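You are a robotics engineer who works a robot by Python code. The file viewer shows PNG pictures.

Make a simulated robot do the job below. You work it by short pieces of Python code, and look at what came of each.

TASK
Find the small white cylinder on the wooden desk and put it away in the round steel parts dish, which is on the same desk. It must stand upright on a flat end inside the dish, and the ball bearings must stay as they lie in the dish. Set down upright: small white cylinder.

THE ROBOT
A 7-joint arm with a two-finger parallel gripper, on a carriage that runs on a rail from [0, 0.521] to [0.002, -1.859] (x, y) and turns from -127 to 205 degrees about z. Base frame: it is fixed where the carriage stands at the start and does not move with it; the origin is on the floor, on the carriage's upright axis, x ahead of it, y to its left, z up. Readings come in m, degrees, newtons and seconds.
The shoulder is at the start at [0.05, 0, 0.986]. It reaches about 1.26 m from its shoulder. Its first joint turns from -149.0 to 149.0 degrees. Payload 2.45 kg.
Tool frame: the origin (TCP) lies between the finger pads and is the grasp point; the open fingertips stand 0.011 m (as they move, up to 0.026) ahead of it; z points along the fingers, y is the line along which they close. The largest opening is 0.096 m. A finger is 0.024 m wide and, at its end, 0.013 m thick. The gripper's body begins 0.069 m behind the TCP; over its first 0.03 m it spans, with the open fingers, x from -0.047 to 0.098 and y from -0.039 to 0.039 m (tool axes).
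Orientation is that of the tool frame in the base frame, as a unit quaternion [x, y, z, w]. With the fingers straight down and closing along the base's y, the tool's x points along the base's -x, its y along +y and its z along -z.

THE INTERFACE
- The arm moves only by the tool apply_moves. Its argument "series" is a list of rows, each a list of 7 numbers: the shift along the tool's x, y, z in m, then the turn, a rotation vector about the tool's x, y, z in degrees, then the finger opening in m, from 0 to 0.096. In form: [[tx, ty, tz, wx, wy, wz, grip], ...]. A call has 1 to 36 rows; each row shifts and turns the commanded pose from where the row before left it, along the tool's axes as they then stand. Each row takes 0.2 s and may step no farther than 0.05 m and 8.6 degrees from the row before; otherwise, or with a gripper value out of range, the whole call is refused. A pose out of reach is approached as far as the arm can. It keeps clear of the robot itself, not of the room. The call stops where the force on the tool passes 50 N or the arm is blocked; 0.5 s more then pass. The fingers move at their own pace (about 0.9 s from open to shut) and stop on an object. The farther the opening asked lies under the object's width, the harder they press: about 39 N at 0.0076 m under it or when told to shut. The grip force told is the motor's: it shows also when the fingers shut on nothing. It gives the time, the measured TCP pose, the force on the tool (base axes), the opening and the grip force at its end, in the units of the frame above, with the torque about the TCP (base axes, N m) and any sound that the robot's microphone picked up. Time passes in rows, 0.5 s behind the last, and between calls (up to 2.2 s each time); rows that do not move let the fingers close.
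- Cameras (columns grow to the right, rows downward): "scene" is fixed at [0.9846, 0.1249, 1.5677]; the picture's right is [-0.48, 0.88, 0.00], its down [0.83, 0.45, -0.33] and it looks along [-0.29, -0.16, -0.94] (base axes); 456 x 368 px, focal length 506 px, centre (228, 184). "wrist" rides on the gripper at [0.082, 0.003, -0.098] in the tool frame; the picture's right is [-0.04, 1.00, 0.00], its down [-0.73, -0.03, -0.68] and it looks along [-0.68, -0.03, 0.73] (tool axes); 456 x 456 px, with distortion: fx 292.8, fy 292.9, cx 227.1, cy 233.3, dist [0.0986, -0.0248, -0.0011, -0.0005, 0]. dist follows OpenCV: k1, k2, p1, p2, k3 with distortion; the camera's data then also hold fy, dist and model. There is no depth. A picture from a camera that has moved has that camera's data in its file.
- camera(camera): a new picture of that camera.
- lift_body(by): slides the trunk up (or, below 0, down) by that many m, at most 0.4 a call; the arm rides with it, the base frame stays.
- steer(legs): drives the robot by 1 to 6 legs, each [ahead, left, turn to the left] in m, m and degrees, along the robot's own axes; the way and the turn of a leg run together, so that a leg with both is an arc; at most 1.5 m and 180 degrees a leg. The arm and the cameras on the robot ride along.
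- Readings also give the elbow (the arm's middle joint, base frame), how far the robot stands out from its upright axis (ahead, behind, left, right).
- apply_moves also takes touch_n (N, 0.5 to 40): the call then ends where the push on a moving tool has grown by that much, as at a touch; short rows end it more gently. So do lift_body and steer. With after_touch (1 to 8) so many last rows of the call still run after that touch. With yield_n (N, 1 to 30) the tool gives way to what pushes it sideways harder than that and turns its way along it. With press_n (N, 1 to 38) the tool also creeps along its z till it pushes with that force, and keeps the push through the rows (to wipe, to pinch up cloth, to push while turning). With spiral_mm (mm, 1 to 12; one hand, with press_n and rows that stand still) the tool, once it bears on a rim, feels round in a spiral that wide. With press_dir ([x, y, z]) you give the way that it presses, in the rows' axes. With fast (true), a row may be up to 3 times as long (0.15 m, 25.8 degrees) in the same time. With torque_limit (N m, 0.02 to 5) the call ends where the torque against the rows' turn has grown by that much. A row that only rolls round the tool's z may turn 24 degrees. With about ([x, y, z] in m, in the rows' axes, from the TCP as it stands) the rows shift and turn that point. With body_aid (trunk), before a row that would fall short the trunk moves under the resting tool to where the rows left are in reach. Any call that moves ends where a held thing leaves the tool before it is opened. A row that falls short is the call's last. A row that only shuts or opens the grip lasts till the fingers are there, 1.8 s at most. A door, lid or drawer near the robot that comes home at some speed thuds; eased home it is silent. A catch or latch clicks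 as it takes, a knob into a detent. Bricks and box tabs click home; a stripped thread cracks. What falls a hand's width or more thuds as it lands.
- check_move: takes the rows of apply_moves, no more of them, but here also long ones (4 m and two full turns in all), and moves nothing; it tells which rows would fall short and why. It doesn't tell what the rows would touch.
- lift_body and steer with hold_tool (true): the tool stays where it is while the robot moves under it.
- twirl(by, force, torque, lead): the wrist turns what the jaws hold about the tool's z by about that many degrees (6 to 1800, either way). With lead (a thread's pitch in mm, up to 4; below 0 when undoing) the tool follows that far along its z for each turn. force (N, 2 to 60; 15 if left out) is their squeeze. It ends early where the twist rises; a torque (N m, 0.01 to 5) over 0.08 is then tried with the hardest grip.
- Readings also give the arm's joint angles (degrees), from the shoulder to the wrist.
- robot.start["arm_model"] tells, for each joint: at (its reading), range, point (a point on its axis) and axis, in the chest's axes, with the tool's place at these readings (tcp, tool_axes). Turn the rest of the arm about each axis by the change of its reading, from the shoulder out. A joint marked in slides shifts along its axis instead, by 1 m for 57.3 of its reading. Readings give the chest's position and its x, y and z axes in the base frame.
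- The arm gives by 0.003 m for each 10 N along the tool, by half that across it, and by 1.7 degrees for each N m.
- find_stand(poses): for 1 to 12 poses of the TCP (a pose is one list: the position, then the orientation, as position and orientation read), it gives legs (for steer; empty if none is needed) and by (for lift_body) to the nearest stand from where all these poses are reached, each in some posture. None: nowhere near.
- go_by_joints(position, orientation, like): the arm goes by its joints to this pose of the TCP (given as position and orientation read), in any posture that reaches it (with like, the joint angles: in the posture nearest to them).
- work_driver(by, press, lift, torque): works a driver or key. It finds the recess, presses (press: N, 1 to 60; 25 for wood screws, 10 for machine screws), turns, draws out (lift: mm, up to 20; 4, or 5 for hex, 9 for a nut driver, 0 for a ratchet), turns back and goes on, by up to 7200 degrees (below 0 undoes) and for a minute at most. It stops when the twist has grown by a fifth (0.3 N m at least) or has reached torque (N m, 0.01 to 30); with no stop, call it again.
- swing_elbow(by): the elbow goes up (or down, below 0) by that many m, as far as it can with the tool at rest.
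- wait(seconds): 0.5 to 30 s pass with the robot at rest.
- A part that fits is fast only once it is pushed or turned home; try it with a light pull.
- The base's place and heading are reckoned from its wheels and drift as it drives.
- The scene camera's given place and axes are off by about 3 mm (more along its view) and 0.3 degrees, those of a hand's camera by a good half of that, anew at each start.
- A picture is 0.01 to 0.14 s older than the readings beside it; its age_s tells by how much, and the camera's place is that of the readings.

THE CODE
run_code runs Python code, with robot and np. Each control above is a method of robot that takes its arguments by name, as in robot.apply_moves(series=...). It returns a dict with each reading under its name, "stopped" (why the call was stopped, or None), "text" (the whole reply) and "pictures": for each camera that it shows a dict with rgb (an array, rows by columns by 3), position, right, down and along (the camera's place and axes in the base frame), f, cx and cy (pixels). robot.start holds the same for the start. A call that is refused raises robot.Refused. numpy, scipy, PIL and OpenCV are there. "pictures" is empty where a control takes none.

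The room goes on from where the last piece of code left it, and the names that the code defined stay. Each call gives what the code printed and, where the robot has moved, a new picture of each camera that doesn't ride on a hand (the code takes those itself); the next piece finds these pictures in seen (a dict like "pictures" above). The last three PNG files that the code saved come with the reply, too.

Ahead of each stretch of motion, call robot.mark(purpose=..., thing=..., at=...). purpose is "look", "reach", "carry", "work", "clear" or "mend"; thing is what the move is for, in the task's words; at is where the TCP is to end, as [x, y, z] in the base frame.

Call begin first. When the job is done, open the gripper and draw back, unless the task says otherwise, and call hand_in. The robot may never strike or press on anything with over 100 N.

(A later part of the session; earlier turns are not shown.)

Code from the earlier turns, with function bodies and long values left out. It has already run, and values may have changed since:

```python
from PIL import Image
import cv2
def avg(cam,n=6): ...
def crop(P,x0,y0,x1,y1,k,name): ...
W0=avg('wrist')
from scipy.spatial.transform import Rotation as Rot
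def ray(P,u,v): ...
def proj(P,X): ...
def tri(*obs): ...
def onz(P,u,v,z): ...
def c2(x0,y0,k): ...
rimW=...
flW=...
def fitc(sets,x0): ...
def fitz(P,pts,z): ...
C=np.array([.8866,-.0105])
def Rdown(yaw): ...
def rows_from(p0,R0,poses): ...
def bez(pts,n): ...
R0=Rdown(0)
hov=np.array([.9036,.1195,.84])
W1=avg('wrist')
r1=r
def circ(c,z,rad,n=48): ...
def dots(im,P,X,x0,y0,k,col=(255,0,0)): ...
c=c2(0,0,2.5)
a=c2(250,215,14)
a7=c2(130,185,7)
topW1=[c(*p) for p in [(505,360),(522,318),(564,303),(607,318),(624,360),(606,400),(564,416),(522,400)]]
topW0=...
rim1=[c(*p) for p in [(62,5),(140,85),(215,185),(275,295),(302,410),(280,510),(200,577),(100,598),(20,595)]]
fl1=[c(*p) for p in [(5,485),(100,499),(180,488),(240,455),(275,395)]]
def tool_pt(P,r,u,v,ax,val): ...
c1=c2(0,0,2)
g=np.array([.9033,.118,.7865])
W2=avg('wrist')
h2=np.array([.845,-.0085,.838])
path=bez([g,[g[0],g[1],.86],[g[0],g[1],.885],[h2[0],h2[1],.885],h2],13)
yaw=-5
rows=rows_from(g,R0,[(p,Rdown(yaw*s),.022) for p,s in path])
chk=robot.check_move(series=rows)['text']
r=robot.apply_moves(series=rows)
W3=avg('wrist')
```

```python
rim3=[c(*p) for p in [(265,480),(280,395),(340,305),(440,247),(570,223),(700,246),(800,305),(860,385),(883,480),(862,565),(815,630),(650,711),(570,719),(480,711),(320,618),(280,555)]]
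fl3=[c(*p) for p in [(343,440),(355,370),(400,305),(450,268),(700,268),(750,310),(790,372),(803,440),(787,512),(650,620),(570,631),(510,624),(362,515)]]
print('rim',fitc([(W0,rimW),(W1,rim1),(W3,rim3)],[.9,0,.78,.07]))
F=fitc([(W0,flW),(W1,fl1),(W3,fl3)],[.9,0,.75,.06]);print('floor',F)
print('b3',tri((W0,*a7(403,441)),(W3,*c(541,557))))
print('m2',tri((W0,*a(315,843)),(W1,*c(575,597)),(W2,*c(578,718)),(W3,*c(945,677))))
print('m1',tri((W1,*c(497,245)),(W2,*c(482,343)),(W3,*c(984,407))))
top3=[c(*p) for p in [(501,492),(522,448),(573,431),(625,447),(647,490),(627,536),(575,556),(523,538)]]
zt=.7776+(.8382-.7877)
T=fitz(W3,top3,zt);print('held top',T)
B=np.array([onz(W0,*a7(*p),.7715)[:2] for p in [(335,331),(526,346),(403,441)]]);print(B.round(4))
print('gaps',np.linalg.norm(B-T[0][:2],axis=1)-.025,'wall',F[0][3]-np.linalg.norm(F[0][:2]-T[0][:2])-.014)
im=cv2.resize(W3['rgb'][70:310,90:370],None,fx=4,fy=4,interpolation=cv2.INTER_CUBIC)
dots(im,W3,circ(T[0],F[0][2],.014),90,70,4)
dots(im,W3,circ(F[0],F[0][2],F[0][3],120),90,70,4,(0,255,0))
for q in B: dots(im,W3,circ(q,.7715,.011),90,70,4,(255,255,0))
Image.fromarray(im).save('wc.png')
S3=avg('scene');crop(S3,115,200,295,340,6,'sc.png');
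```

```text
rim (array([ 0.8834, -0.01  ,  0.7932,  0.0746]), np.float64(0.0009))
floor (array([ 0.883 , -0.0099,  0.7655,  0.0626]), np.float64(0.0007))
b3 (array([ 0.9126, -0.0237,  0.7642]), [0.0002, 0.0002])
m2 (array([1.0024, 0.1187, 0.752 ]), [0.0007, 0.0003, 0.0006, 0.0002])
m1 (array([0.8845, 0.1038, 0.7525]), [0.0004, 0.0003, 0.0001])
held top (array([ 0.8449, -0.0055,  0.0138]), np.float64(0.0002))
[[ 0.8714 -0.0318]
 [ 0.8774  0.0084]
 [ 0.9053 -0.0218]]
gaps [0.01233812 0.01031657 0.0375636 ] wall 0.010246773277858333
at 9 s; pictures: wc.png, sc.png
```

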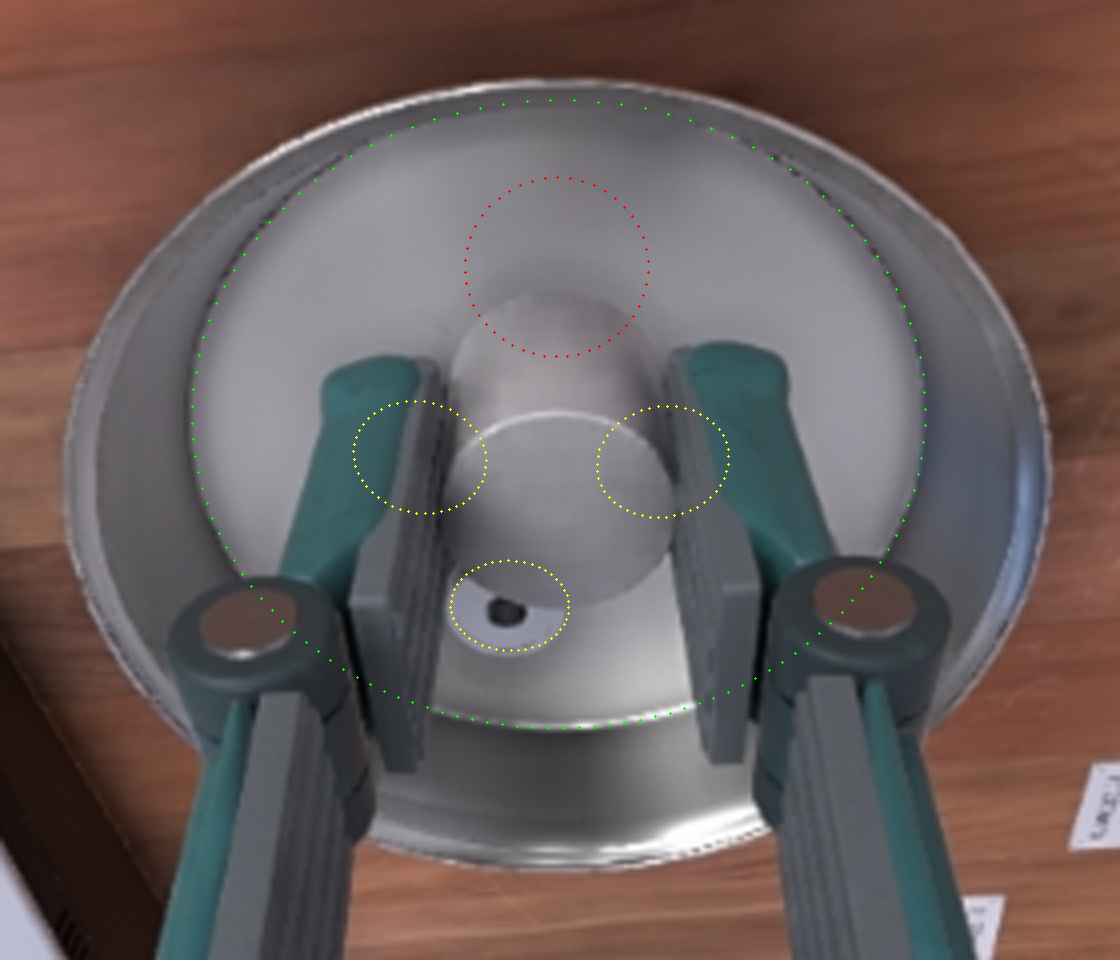

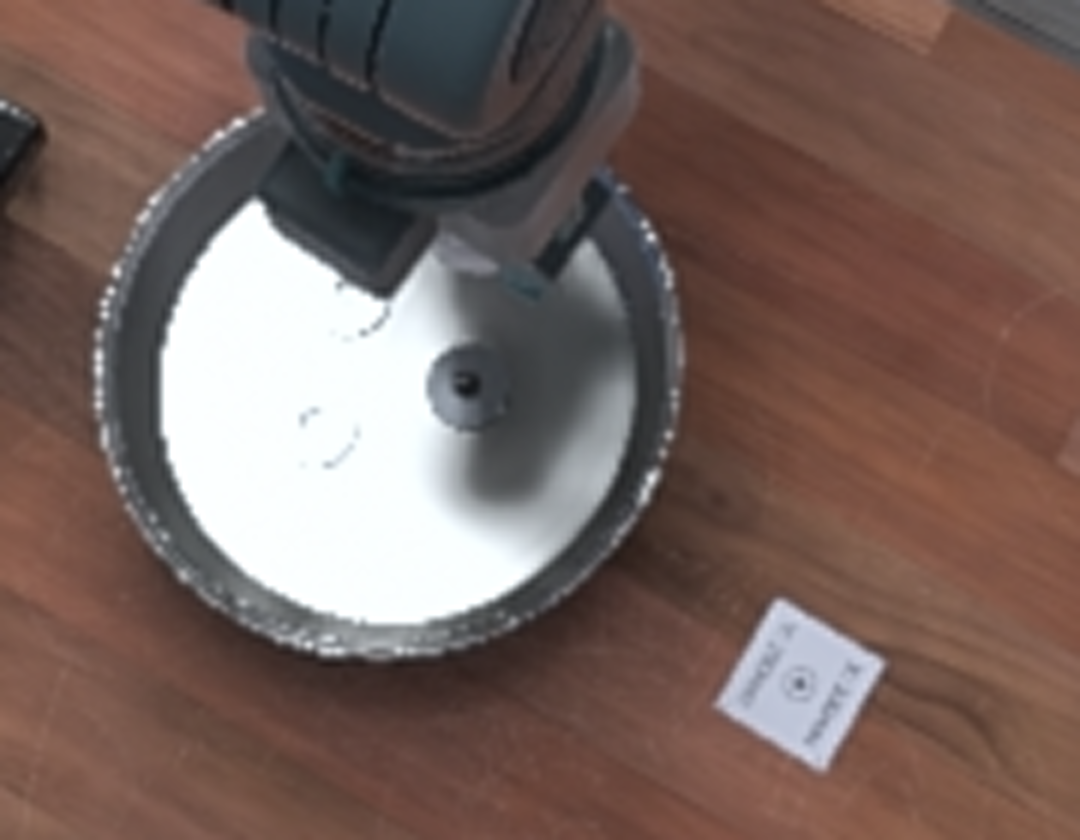

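```python
robot.mark(purpose='carry',thing='small white cylinder',at=[.8447,-.0079,.801])
rows=[[.0001,-.0002,.005,0,0,0,.022]]*6+[[0,0,.0025,0,0,0,.022]]+[[0,0,.001,0,0,0,.022]]*10
r=robot.apply_moves(series=rows,touch_n=2.5);print(r['text'])
W4=avg('wrist');r4=r
crop(W4,70,70,390,330,3.5,'w.png');
```

```text
t: 12.2
position: [0.8436, -0.0095, 0.802]
orientation: [0.043, 0.999, 0.0, 0.001]
contact_force: [-0.1, 0.2, 1.3]
wrist_torque: [0.03, 0.02, 0.0]
gripper_width: 0.0274
gripper_force: 22.2
joint angles: [0.6, 92.3, 10.3, 8.9, 0.0, -92.3, 4.3]
elbow: [0.7474, -0.008, 1.0118]
joints allow a turn about the tool's z of: [160.0, -170.0]
trunk travel left (down, up): [-0.491, 0.219]
robot x, y, heading: [0.0027, -0.0015, 0.1]
stands out: [0.892, 0.218, 0.731, 2.069]
chest position: [-0.0008, 0.0001, 0.9852]
chest axes: [[1.0, 0.0, 0.0], [0.0, 1.0, 0.0], [0.0, 0.0, 1.0]]
stopped in row 15: the force on the tool changed by as much as was asked; the commanded pose now lies on the row's line, as far along as the tool got
at 12 s; pictures: scene, w.png
```

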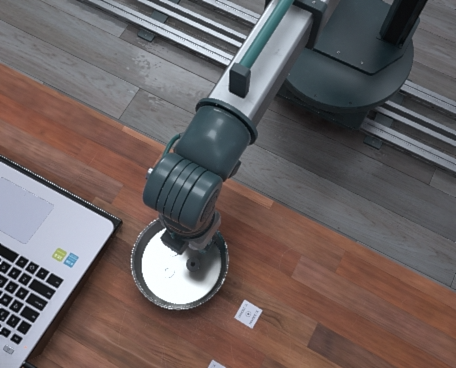

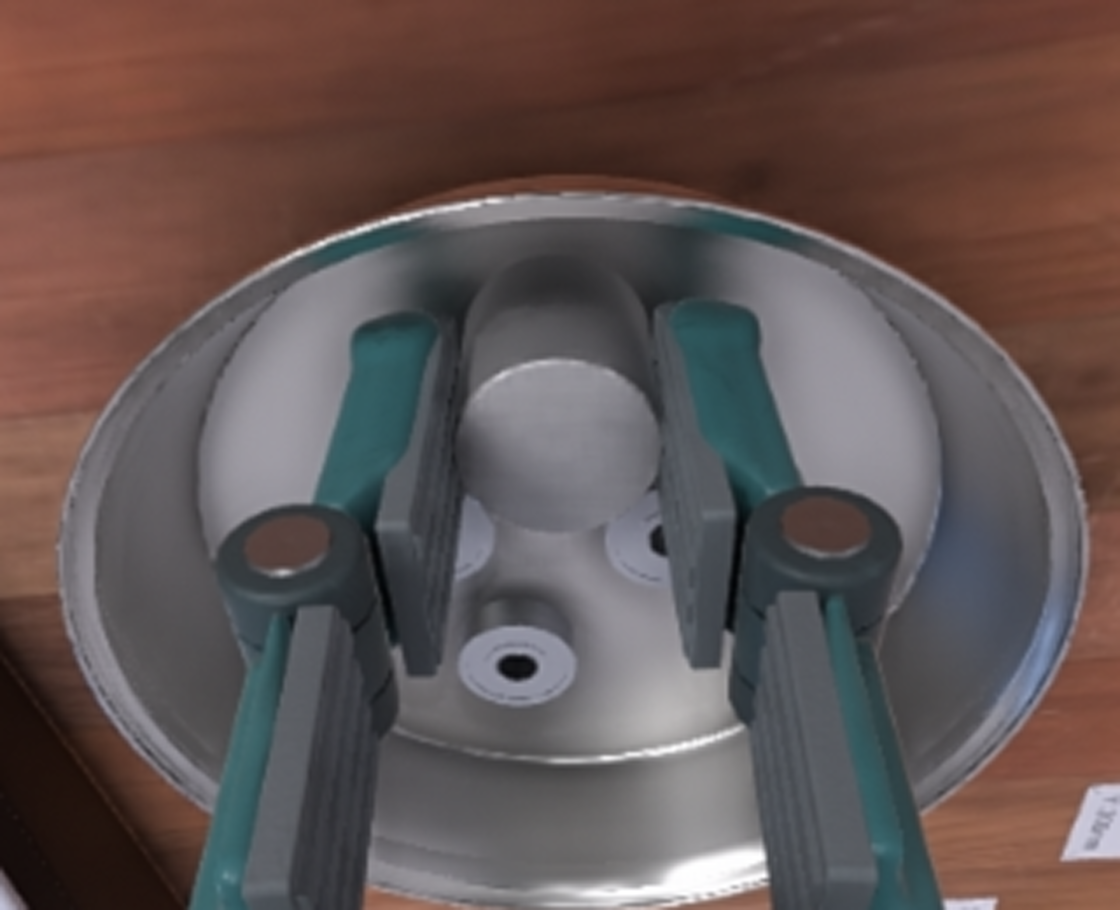

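```python
p4=np.array(r4['position']);R4=Rdown(-5);end=np.array([.75,p4[1],.95])
path=bez([p4,p4+[0,0,.05],p4+[0,0,.10],p4+[0,0,.14],end],11)
rows=[[0,0,0,0,0,0,.038],[0,0,0,0,0,0,.038]]+rows_from(p4,R4,[(p,R4,.038 if p[2]<.89 else .096) for p,s in path])
print(np.round(rows,3))
chk=robot.check_move(series=rows)['text'];print(chk);assert 'every row' in chk
robot.mark(purpose='clear',thing='small white cylinder',at=end.tolist())
r=robot.apply_moves(series=rows);print(r['text'])
W5=avg('wrist');S5=avg('scene')
im=cv2.resize(W5['rgb'][130:290,130:320],None,fx=6,fy=6,interpolation=cv2.INTER_CUBIC)
for q in B: dots(im,W5,circ(q,.7715,.011,24),130,130,6,(255,255,0))
dots(im,W5,circ([.8432,-.0083],.792,.014,24),130,130,6)
Image.fromarray(im).save('wc.png')
crop(S5,115,200,295,340,6,'sc.png');
```

```text
[[ 0.     0.     0.     0.     0.     0.     0.038]
 [ 0.     0.     0.     0.     0.     0.     0.038]
 [ 0.    -0.    -0.005  0.     0.     0.     0.038]
 [ 0.    -0.    -0.013  0.     0.     0.     0.038]
 [ 0.    -0.    -0.019  0.     0.     0.     0.038]
 [ 0.001 -0.    -0.023  0.     0.     0.     0.038]
 [ 0.002 -0.    -0.024  0.     0.     0.     0.038]
 [ 0.006 -0.001 -0.022  0.     0.     0.     0.096]
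 [ 0.013 -0.001 -0.018  0.     0.     0.     0.096]
 [ 0.019 -0.002 -0.013  0.     0.     0.     0.096]
 [ 0.023 -0.002 -0.008  0.     0.     0.     0.096]
 [ 0.02  -0.002 -0.003  0.     0.     0.     0.096]
 [ 0.008 -0.001 -0.001  0.     0.     0.     0.096]]
every row is in reach
t: 15.7
position: [0.7499, -0.0085, 0.9502]
orientation: [0.043, 0.999, 0.0, 0.002]
contact_force: [-0.8, -0.1, 0.0]
wrist_torque: [-0.01, -0.01, -0.03]
gripper_width: 0.0955
gripper_force: 0.0
joint angles: [0.7, 104.4, 8.1, 6.9, 0.0, -104.2, 4.2]
elbow: [0.6532, -0.0088, 1.1415]
joints allow a turn about the tool's z of: [160.0, -170.0]
trunk travel left (down, up): [-0.491, 0.219]
robot x, y, heading: [0.0027, -0.0015, 0.1]
stands out: [0.798, 0.219, 0.731, 2.069]
chest position: [-0.0008, 0.0001, 0.9852]
chest axes: [[1.0, 0.0, 0.0], [0.0, 1.0, 0.0], [0.0, 0.0, 1.0]]
at 16 s; pictures: scene, wc.png, sc.png
```

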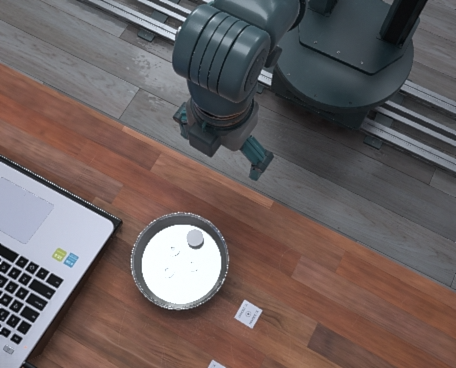

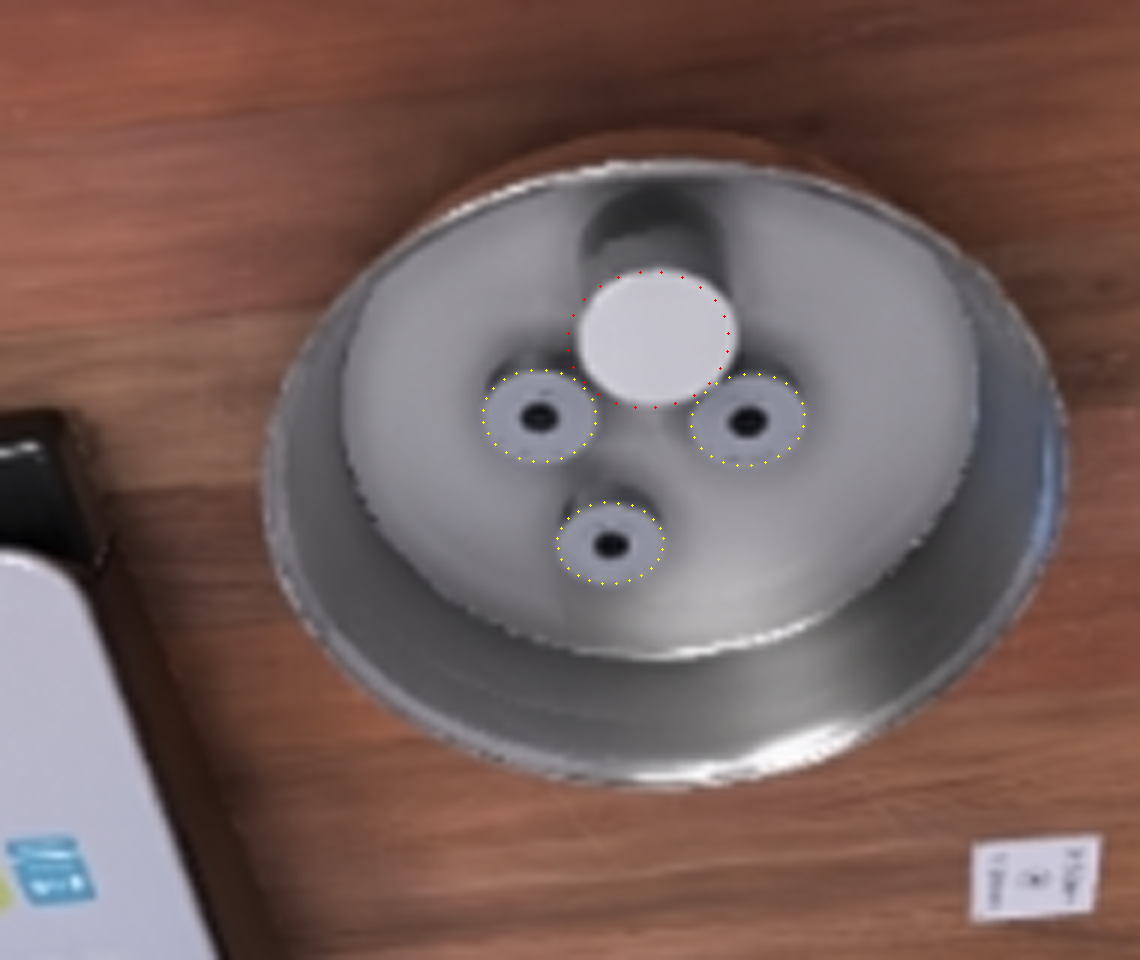

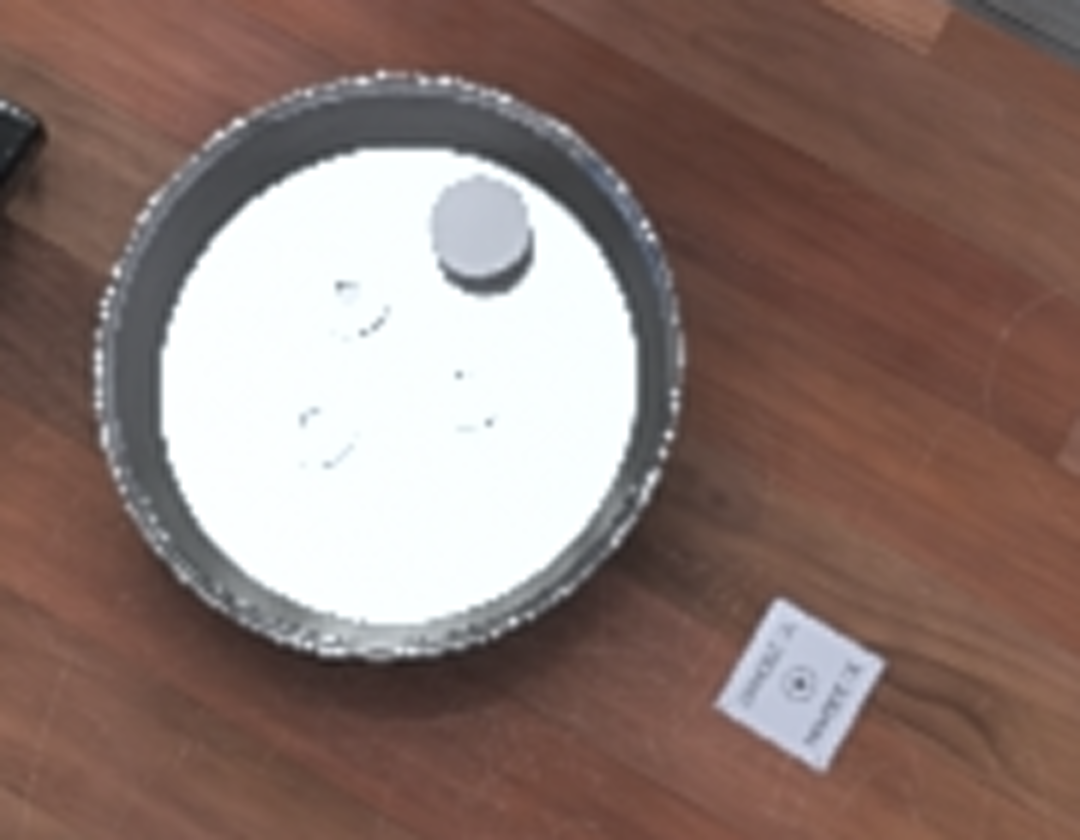

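Request:
hand_in()

```text
Handed in.
```

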